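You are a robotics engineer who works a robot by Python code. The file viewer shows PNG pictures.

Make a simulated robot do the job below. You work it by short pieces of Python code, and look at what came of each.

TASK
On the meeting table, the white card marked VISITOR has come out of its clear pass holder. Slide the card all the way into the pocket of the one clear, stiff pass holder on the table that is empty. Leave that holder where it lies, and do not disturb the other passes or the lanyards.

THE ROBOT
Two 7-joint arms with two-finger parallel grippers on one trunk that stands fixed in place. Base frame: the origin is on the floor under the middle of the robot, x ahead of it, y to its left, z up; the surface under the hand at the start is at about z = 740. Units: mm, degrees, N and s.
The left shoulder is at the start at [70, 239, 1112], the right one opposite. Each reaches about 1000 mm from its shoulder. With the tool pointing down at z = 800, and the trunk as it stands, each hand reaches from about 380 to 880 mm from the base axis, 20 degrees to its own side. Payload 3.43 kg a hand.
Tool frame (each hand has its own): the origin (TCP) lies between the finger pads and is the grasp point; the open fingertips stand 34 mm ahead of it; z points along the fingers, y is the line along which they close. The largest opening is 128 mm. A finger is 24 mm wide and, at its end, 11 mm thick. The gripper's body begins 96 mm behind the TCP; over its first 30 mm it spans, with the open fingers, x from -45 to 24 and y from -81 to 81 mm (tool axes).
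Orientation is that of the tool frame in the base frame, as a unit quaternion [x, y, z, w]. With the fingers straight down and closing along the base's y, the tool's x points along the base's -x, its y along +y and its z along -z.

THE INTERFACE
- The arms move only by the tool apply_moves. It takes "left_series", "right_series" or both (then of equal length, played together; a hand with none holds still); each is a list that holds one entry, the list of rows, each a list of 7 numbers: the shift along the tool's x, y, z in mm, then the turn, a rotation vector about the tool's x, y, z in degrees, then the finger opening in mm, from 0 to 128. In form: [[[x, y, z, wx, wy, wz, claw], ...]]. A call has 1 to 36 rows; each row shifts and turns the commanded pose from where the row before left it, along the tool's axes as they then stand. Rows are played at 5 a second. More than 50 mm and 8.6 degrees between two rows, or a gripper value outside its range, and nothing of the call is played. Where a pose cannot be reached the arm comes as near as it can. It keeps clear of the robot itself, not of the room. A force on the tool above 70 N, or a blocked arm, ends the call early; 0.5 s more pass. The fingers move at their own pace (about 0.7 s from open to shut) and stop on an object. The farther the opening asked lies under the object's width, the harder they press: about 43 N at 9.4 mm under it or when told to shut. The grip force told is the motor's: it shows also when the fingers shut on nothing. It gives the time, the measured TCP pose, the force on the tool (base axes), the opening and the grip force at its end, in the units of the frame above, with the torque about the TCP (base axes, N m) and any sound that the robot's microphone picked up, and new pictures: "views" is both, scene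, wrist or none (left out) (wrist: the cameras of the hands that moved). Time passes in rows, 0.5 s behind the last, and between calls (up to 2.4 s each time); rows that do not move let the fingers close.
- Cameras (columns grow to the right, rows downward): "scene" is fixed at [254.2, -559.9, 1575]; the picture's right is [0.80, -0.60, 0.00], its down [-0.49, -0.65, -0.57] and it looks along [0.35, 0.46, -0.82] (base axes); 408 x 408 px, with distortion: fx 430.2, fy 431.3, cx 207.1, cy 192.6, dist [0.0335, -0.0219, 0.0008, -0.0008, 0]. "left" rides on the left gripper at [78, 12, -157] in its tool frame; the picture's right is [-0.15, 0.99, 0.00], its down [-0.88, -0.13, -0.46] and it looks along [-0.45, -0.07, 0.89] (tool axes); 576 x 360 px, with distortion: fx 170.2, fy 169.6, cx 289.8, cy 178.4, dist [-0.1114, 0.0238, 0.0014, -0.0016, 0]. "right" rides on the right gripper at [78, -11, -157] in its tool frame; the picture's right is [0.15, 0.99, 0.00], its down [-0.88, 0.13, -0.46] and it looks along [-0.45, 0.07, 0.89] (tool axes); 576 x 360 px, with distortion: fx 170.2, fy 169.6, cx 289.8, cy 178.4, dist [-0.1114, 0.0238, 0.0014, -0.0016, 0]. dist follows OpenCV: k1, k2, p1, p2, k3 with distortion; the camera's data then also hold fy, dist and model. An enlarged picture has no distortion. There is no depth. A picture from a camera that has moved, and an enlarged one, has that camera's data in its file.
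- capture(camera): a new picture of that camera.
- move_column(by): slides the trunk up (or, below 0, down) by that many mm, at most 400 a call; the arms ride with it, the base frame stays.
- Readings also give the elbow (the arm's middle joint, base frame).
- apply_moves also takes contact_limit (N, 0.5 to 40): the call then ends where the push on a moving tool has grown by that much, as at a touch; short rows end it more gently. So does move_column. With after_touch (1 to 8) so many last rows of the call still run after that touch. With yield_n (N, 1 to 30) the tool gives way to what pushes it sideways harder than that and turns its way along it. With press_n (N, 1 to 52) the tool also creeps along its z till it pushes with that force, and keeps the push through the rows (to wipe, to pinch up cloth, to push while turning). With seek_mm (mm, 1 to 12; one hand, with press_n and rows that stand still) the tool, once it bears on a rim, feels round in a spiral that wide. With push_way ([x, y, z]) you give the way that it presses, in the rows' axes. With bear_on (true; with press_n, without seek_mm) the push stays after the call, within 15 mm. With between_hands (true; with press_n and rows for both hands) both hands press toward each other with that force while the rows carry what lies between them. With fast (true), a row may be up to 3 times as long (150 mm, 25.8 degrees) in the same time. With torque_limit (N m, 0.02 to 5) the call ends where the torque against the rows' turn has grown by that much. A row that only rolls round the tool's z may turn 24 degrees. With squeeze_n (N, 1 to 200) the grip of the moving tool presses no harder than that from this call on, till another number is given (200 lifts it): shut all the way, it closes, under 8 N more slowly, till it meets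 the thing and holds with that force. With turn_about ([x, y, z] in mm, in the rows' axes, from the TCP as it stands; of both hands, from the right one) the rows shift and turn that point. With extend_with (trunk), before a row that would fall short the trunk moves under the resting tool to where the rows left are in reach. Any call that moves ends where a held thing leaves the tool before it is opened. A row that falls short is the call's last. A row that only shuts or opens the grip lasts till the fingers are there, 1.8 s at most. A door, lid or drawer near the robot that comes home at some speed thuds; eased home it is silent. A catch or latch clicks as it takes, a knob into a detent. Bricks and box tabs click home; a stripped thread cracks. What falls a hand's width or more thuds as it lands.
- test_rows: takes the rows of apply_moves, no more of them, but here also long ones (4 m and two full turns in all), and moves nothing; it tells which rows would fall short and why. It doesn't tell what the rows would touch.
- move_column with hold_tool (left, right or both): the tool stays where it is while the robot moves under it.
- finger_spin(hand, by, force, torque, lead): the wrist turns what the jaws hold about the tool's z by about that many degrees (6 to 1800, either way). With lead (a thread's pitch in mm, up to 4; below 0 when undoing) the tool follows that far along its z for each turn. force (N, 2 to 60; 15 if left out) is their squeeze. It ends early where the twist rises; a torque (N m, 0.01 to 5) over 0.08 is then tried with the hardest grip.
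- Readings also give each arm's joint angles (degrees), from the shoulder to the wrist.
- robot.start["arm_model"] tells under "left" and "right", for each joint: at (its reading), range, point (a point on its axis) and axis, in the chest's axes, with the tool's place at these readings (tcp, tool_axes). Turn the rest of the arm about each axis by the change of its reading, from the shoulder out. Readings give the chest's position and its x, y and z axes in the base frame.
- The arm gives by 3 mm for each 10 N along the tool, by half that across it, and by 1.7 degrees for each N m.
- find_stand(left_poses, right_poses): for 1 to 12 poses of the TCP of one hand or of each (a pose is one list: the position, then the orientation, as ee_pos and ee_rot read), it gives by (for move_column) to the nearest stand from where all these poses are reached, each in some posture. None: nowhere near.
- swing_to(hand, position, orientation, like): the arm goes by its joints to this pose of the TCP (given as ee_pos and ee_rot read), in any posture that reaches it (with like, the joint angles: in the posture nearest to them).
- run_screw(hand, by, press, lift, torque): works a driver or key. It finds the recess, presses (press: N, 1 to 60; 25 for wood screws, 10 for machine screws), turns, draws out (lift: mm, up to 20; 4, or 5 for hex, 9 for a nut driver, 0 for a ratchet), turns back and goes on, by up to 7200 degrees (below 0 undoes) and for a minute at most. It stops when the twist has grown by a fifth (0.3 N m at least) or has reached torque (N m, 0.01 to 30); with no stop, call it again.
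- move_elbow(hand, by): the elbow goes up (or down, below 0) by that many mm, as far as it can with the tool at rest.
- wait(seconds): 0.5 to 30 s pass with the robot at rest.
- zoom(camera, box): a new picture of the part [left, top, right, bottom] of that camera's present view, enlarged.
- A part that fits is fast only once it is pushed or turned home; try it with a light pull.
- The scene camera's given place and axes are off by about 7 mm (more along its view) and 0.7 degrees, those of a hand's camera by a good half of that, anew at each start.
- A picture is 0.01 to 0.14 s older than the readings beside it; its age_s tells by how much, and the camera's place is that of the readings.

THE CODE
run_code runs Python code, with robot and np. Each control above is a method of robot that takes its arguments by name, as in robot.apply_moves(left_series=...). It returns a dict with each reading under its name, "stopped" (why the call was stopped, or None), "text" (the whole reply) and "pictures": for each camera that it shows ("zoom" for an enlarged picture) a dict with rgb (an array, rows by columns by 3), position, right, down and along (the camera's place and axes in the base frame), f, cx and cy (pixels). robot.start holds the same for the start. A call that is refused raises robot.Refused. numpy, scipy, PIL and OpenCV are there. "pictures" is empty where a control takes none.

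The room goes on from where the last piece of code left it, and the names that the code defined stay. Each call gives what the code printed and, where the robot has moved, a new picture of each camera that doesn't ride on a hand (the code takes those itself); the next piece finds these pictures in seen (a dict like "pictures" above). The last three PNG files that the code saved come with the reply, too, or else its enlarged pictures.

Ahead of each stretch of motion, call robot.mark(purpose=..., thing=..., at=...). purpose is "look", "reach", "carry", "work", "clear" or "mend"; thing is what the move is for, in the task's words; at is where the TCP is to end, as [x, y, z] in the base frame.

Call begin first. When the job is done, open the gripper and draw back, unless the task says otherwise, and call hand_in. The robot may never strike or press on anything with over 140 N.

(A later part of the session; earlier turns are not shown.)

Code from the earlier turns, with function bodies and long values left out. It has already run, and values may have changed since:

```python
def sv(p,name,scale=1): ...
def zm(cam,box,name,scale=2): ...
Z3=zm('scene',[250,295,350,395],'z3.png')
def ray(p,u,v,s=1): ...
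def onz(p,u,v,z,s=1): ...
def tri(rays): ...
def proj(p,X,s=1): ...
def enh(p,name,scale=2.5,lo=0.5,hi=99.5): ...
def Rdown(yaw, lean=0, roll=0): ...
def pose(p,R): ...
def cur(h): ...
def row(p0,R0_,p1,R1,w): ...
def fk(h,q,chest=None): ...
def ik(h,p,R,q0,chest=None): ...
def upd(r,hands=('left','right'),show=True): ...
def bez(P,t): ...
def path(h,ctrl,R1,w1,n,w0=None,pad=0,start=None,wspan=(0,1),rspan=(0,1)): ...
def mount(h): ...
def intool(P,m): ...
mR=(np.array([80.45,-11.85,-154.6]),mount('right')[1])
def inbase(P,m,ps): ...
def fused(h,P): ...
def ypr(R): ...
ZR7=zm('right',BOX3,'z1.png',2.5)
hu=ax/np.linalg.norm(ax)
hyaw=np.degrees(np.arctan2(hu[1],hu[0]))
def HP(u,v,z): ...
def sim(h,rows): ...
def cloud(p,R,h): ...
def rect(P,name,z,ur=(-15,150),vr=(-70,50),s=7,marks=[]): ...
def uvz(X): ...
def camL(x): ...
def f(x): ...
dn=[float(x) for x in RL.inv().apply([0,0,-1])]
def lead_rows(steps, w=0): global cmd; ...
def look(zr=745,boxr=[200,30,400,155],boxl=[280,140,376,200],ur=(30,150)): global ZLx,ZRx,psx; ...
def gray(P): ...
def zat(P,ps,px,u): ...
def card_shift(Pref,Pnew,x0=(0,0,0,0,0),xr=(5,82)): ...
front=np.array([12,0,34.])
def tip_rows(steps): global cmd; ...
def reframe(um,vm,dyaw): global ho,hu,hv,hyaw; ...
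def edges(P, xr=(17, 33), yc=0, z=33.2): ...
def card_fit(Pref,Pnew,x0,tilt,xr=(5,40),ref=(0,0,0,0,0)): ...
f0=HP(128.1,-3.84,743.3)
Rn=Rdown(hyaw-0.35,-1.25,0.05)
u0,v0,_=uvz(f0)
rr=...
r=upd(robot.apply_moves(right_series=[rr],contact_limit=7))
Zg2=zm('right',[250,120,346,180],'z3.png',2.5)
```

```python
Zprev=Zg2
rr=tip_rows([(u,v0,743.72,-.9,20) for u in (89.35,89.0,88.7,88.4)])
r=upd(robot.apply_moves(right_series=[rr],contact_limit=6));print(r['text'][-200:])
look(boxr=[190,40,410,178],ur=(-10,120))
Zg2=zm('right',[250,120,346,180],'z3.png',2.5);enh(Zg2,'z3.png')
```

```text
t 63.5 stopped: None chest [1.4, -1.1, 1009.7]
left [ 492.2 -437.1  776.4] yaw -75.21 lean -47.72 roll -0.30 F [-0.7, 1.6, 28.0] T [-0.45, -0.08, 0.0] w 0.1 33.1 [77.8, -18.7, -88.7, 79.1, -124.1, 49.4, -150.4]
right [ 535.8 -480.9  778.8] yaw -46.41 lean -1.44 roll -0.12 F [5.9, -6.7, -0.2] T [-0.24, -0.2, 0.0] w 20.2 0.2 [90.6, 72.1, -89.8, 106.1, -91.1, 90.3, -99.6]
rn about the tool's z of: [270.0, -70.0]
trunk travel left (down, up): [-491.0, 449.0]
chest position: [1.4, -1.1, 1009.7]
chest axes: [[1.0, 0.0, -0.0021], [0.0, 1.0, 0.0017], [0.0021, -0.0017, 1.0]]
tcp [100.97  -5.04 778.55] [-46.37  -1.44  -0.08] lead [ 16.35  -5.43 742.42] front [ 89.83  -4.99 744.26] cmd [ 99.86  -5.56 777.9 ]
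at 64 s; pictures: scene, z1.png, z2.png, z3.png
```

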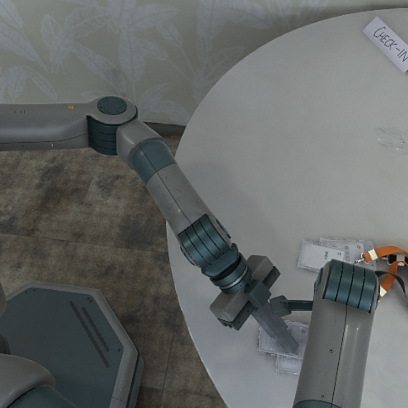

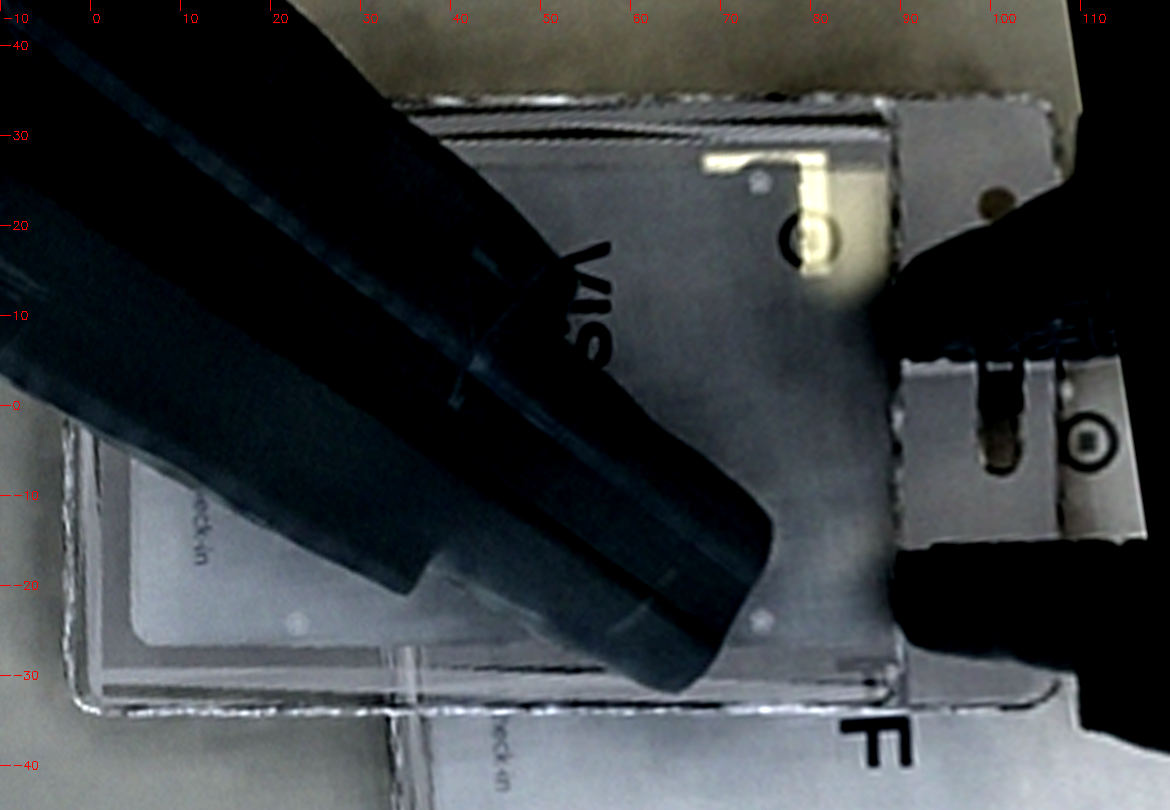

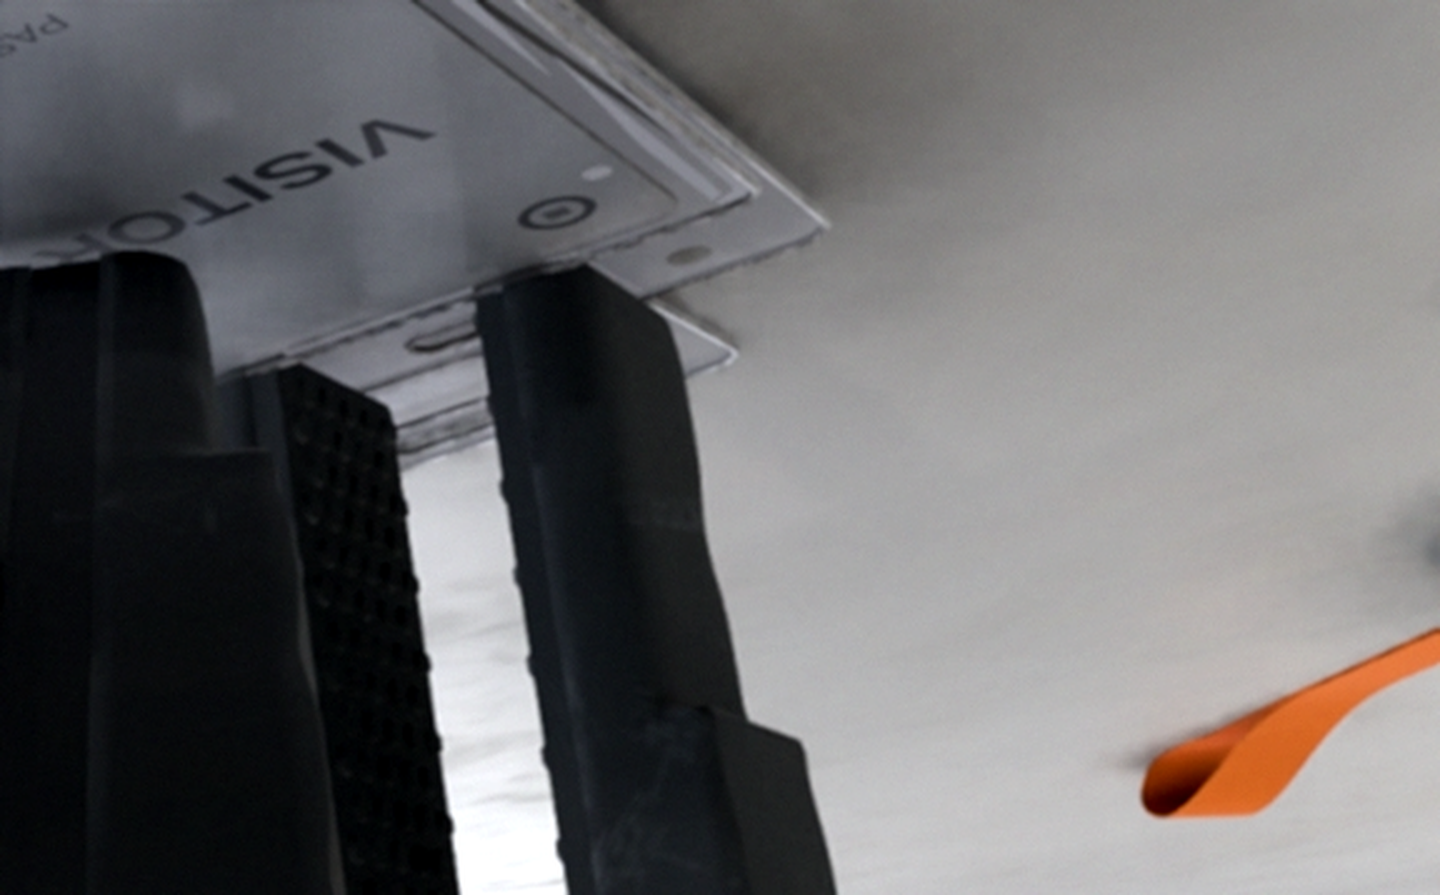

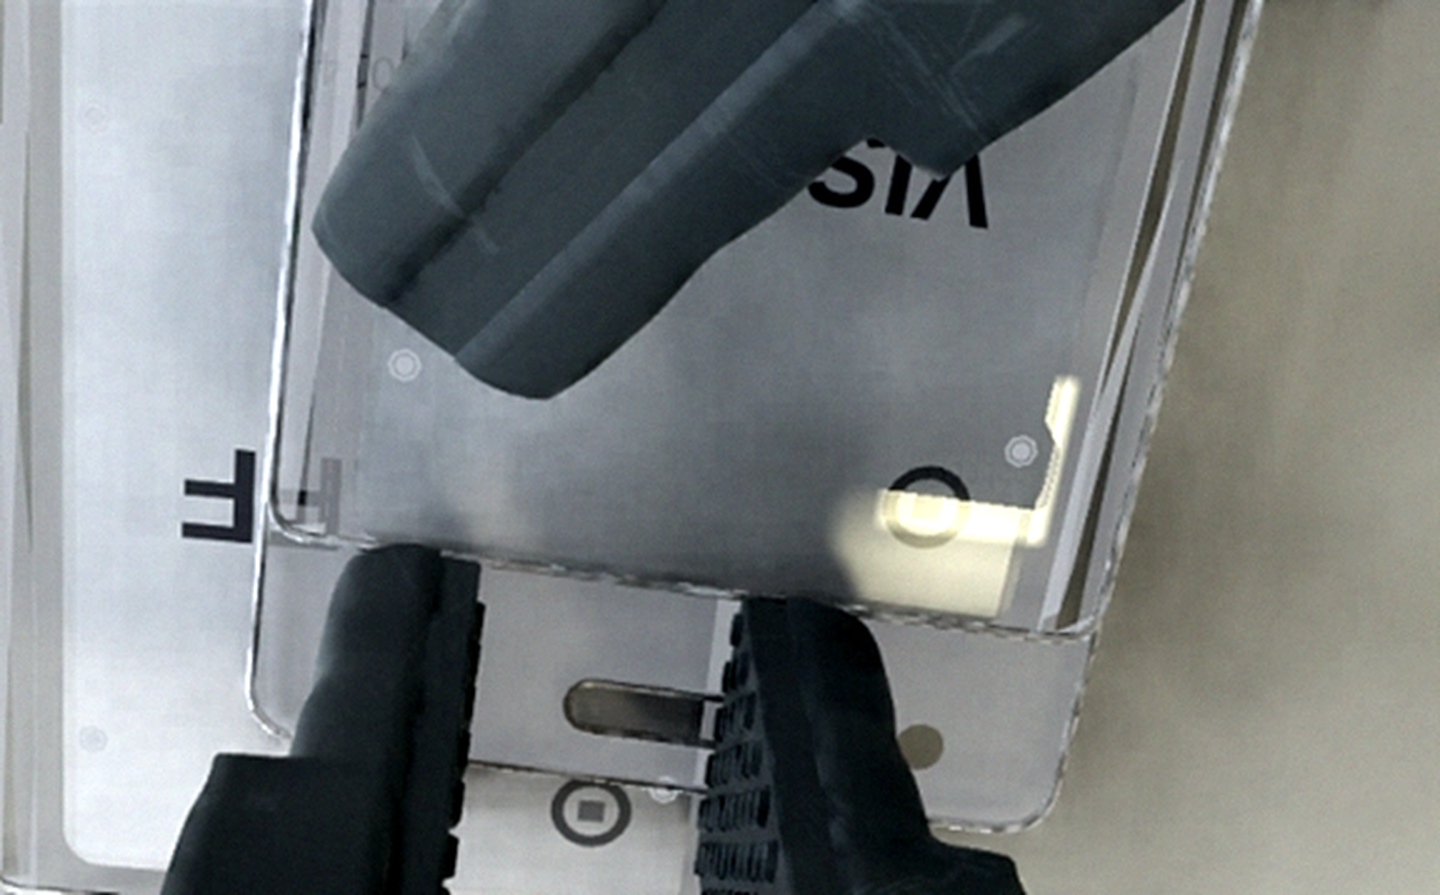

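```python
pRe=np.array([605,-575,890.]);pLe=np.array([478,-320,885.])
robot.mark(purpose='clear',thing='the pass holder with the VISITOR card',at=[float(x) for x in pRe])
pr,Rr=cur('right');pl,Rl=cur('left')
p1=pr+2.5*hu;p2=pr+6*hu+[0,0,2]
rr=[row(pr,Rr,p1,Rr,20),row(p1,Rr,p2,Rr,20)]+path('right',[p2+15*hu+[0,0,50],pRe],Rdown(hyaw),128,12,w0=20,start=(p2,Rr),wspan=(0.25,1),pad=3)
q1=pl+[0,0,3];q2=pl+[0,0,7];q3=pl+[0,0,12]
ll=[[0,0,0,0,0,0,0]]*2+[row(pl,Rl,q1,Rl,0),row(q1,Rl,q2,Rl,0),row(q2,Rl,q3,Rl,0)]+path('left',[q3+[0,10,50],pLe],Rdown(-72,-42),128,12,w0=0,start=(q3,Rl),wspan=(0.25,1))
t=robot.test_rows(right_series=[rr],left_series=[ll])['text'];print(t)
if t.startswith('every'):
    r=upd(robot.apply_moves(right_series=[rr],left_series=[ll]));print(r['text'][-200:])
    E1=zm('scene',[250,295,350,395],'z1.png',2.5)
    E2=zm('scene',[290,215,408,333],'z2.png',2.5)
    c=proj(robot.capture(camera='right')['pictures']['right'],HP(60,-10,745));print(c)
    E3=zm('right',[int(c[0]-88),int(c[1]-55),int(c[0]+88),int(c[1]+55)],'z3.png',2.5)
    _=rect(inbase(E3,mR,fused('right',E3)),'z3.png',745,s=8)
```

```text
every row is in reach
t 67.4 stopped: None chest [4.4, -1.7, 1009.9]
left [ 479.  -322.1  874.4] yaw -71.78 lean -40.71 roll -0.01 F [0.0, -0.3, -0.6] T [-0.03, -0.01, 0.01] w 127.8 0.1 [88.7, -7.1, -81.8, 99.6, -114.4, 65.3, -141.5]
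right [ 604.2 -574.6  885.6] yaw -45.90 lean 0.66 roll -0.09 F [-0.8, 0.2, 0.1] T [0.02, -0.04, -0.04] w 125.7 0.2 [100.4, 65.3, -87.2, 78.0, -87.9, 103.0, -120.9]
turn about the tool's z of: [290.0, -50.0]
trunk travel left (down, up): [-491.0, 449.0]
chest position: [4.4, -1.7, 1009.9]
chest axes: [[1.0, 0.0, -0.004], [0.0, 1.0, 0.0027], [0.004, -0.0027, 1.0]]
[311.    43.75]
Traceback (most recent call last):
  File "code35", line 14, in <module>
    E3=zm('right',[int(c[0]-88),int(c[1]-55),int(c[0]+88),int(c[1]+55)],'z3.png',2.5)
  File "code2", line 2, in zm
    r=robot.zoom(camera=cam,box=box); p=r['pictures']['zoom']; sv(p,name,scale); return p
Refused: -11 is not a number from 0 to 360
at 67 s; pictures: scene, z1.png, z2.png
```

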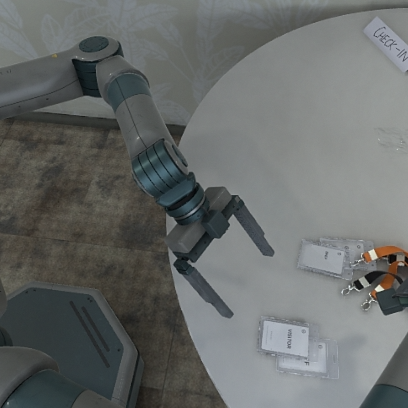

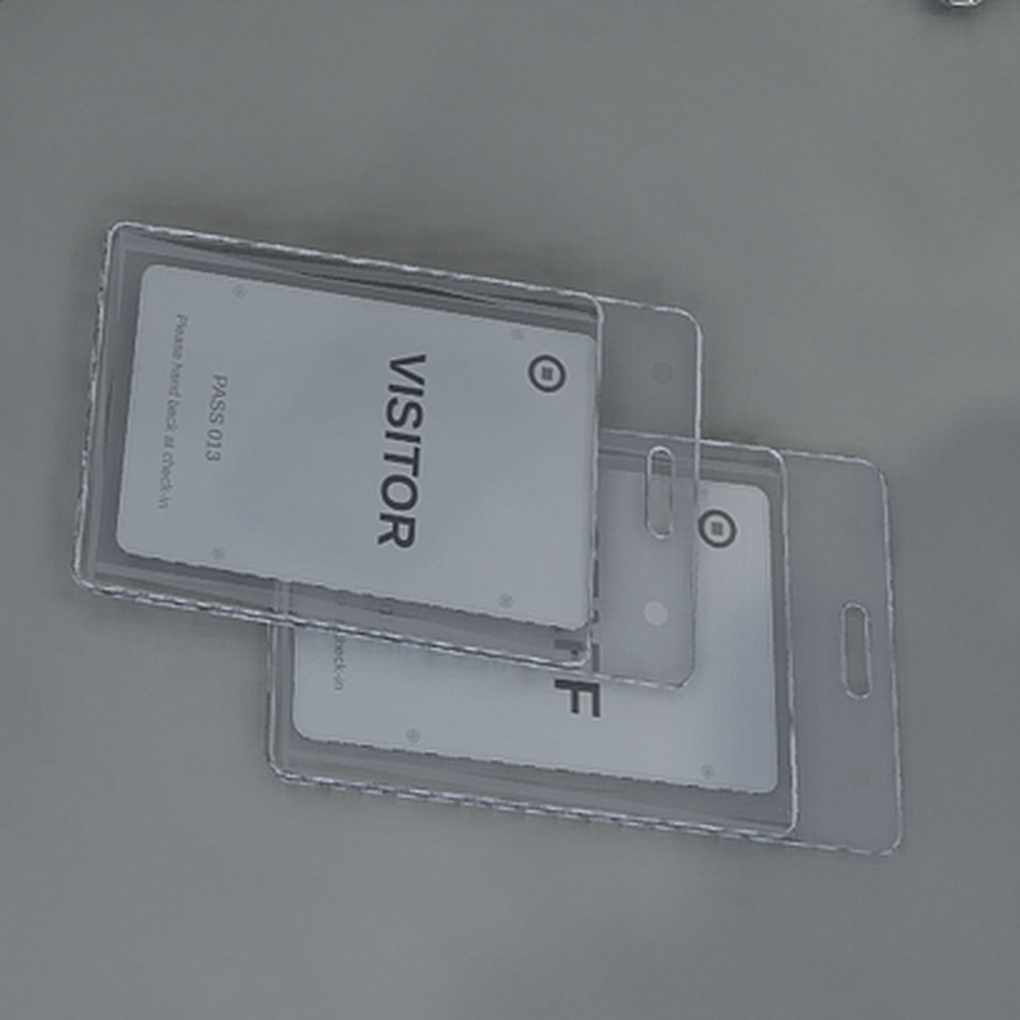

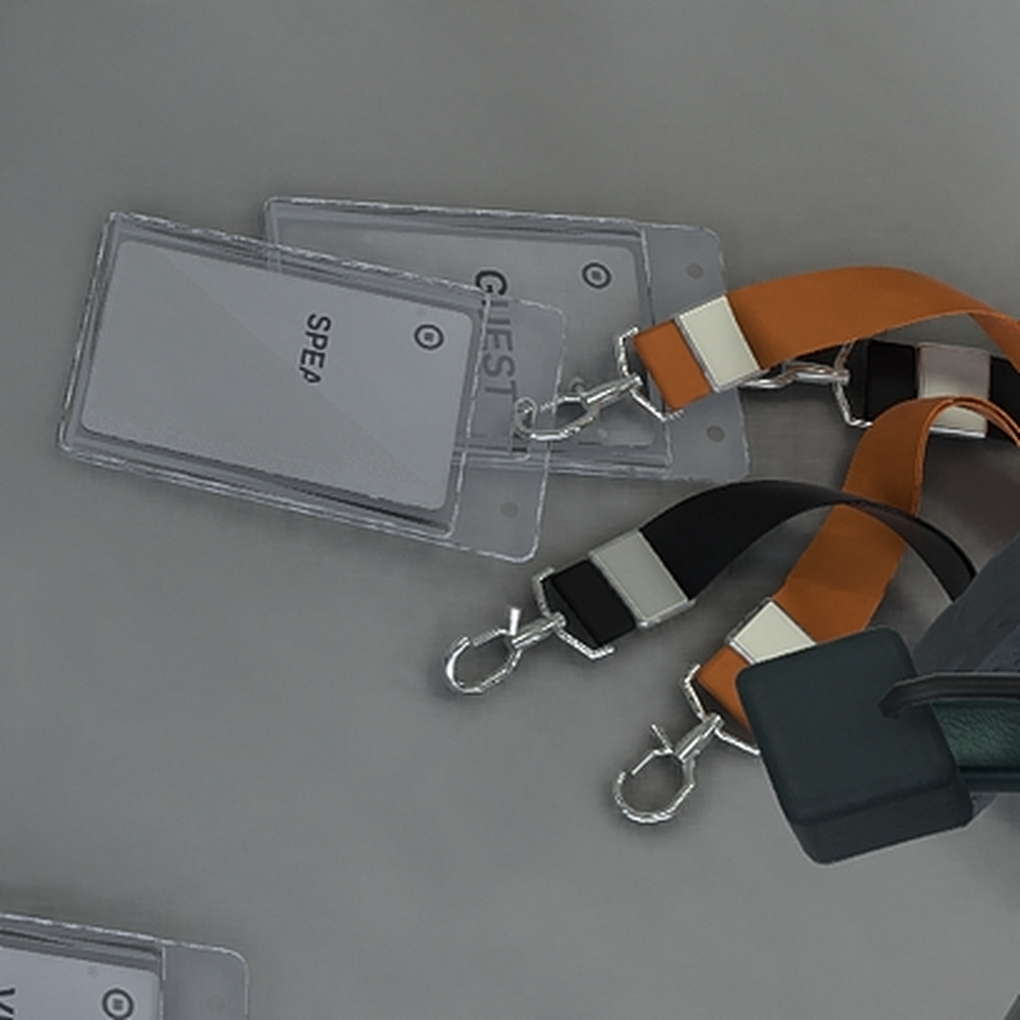

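```python
E3=zm('right',[243,5,379,90],'z3.png',2.5)
_=rect(inbase(E3,mR,fused('right',E3)),'z3.png',745,s=8)
E4=zm('scene',[290,315,330,365],'z1.png',2.5);enh(E4,'z1.png')
for n,a,b in [('holder',[(125,170),(597,280),(567,580),(72,459)],[(110,220),(703,309),(693,690),(70,587)]),('staff',[(240,315),(724,379),(734,698),(222,622)],[None,(887,460),(902,855),(265,778)])]:
    P=np.array([onz(Z3,*x,745,2) for x,y in zip(a,b) if y]);Q=np.array([onz(E1,*y,745,2.5) for y in b if y])
    d0=P[-2]-P[-1];d1=Q[-2]-Q[-1]
    print(n,(Q-P).mean(0),np.linalg.norm((Q-P).mean(0)),np.degrees(np.arctan2(d1[1],d1[0])-np.arctan2(d0[1],d0[0])))
```

```text
holder [-2.84  5.29  0.  ] 6.007890758390055 4.370661980686277
staff [-0.9   2.93  0.  ] 3.060847336944261 1.5093435925824619
at 67 s; pictures: z3.png, z1.png
```

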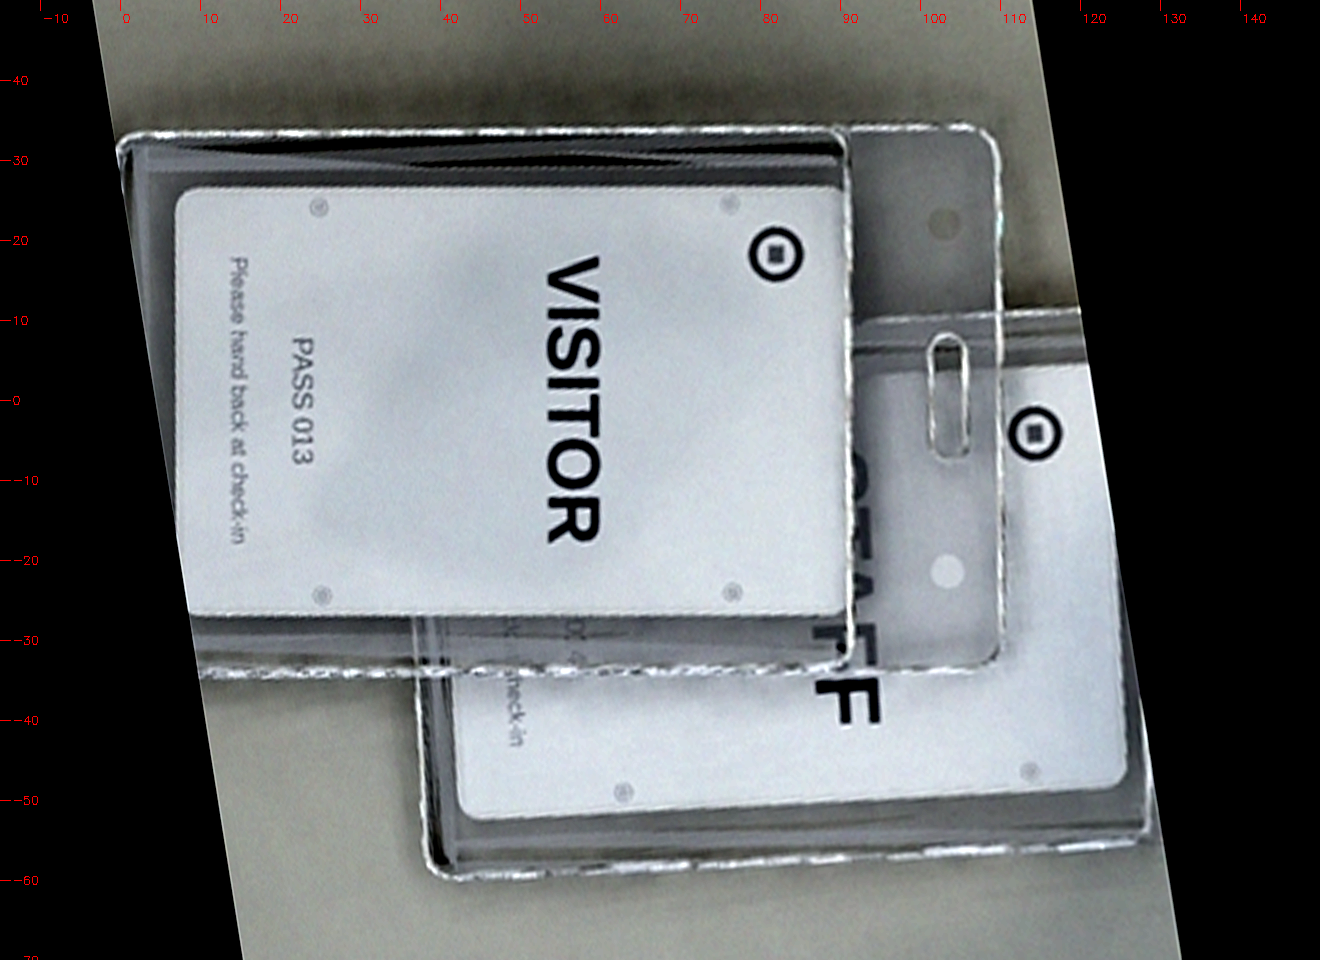

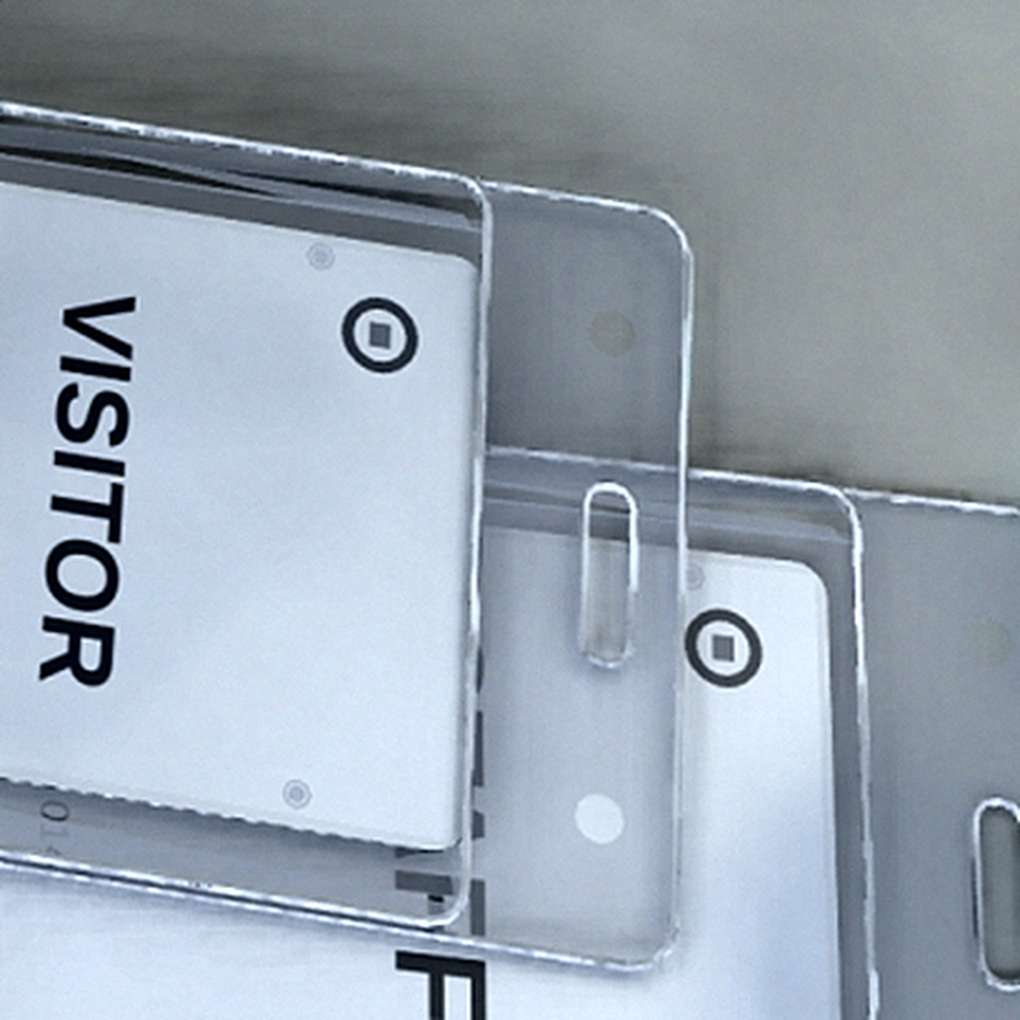

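Request:
hand_in()

```text
Handed in.
```

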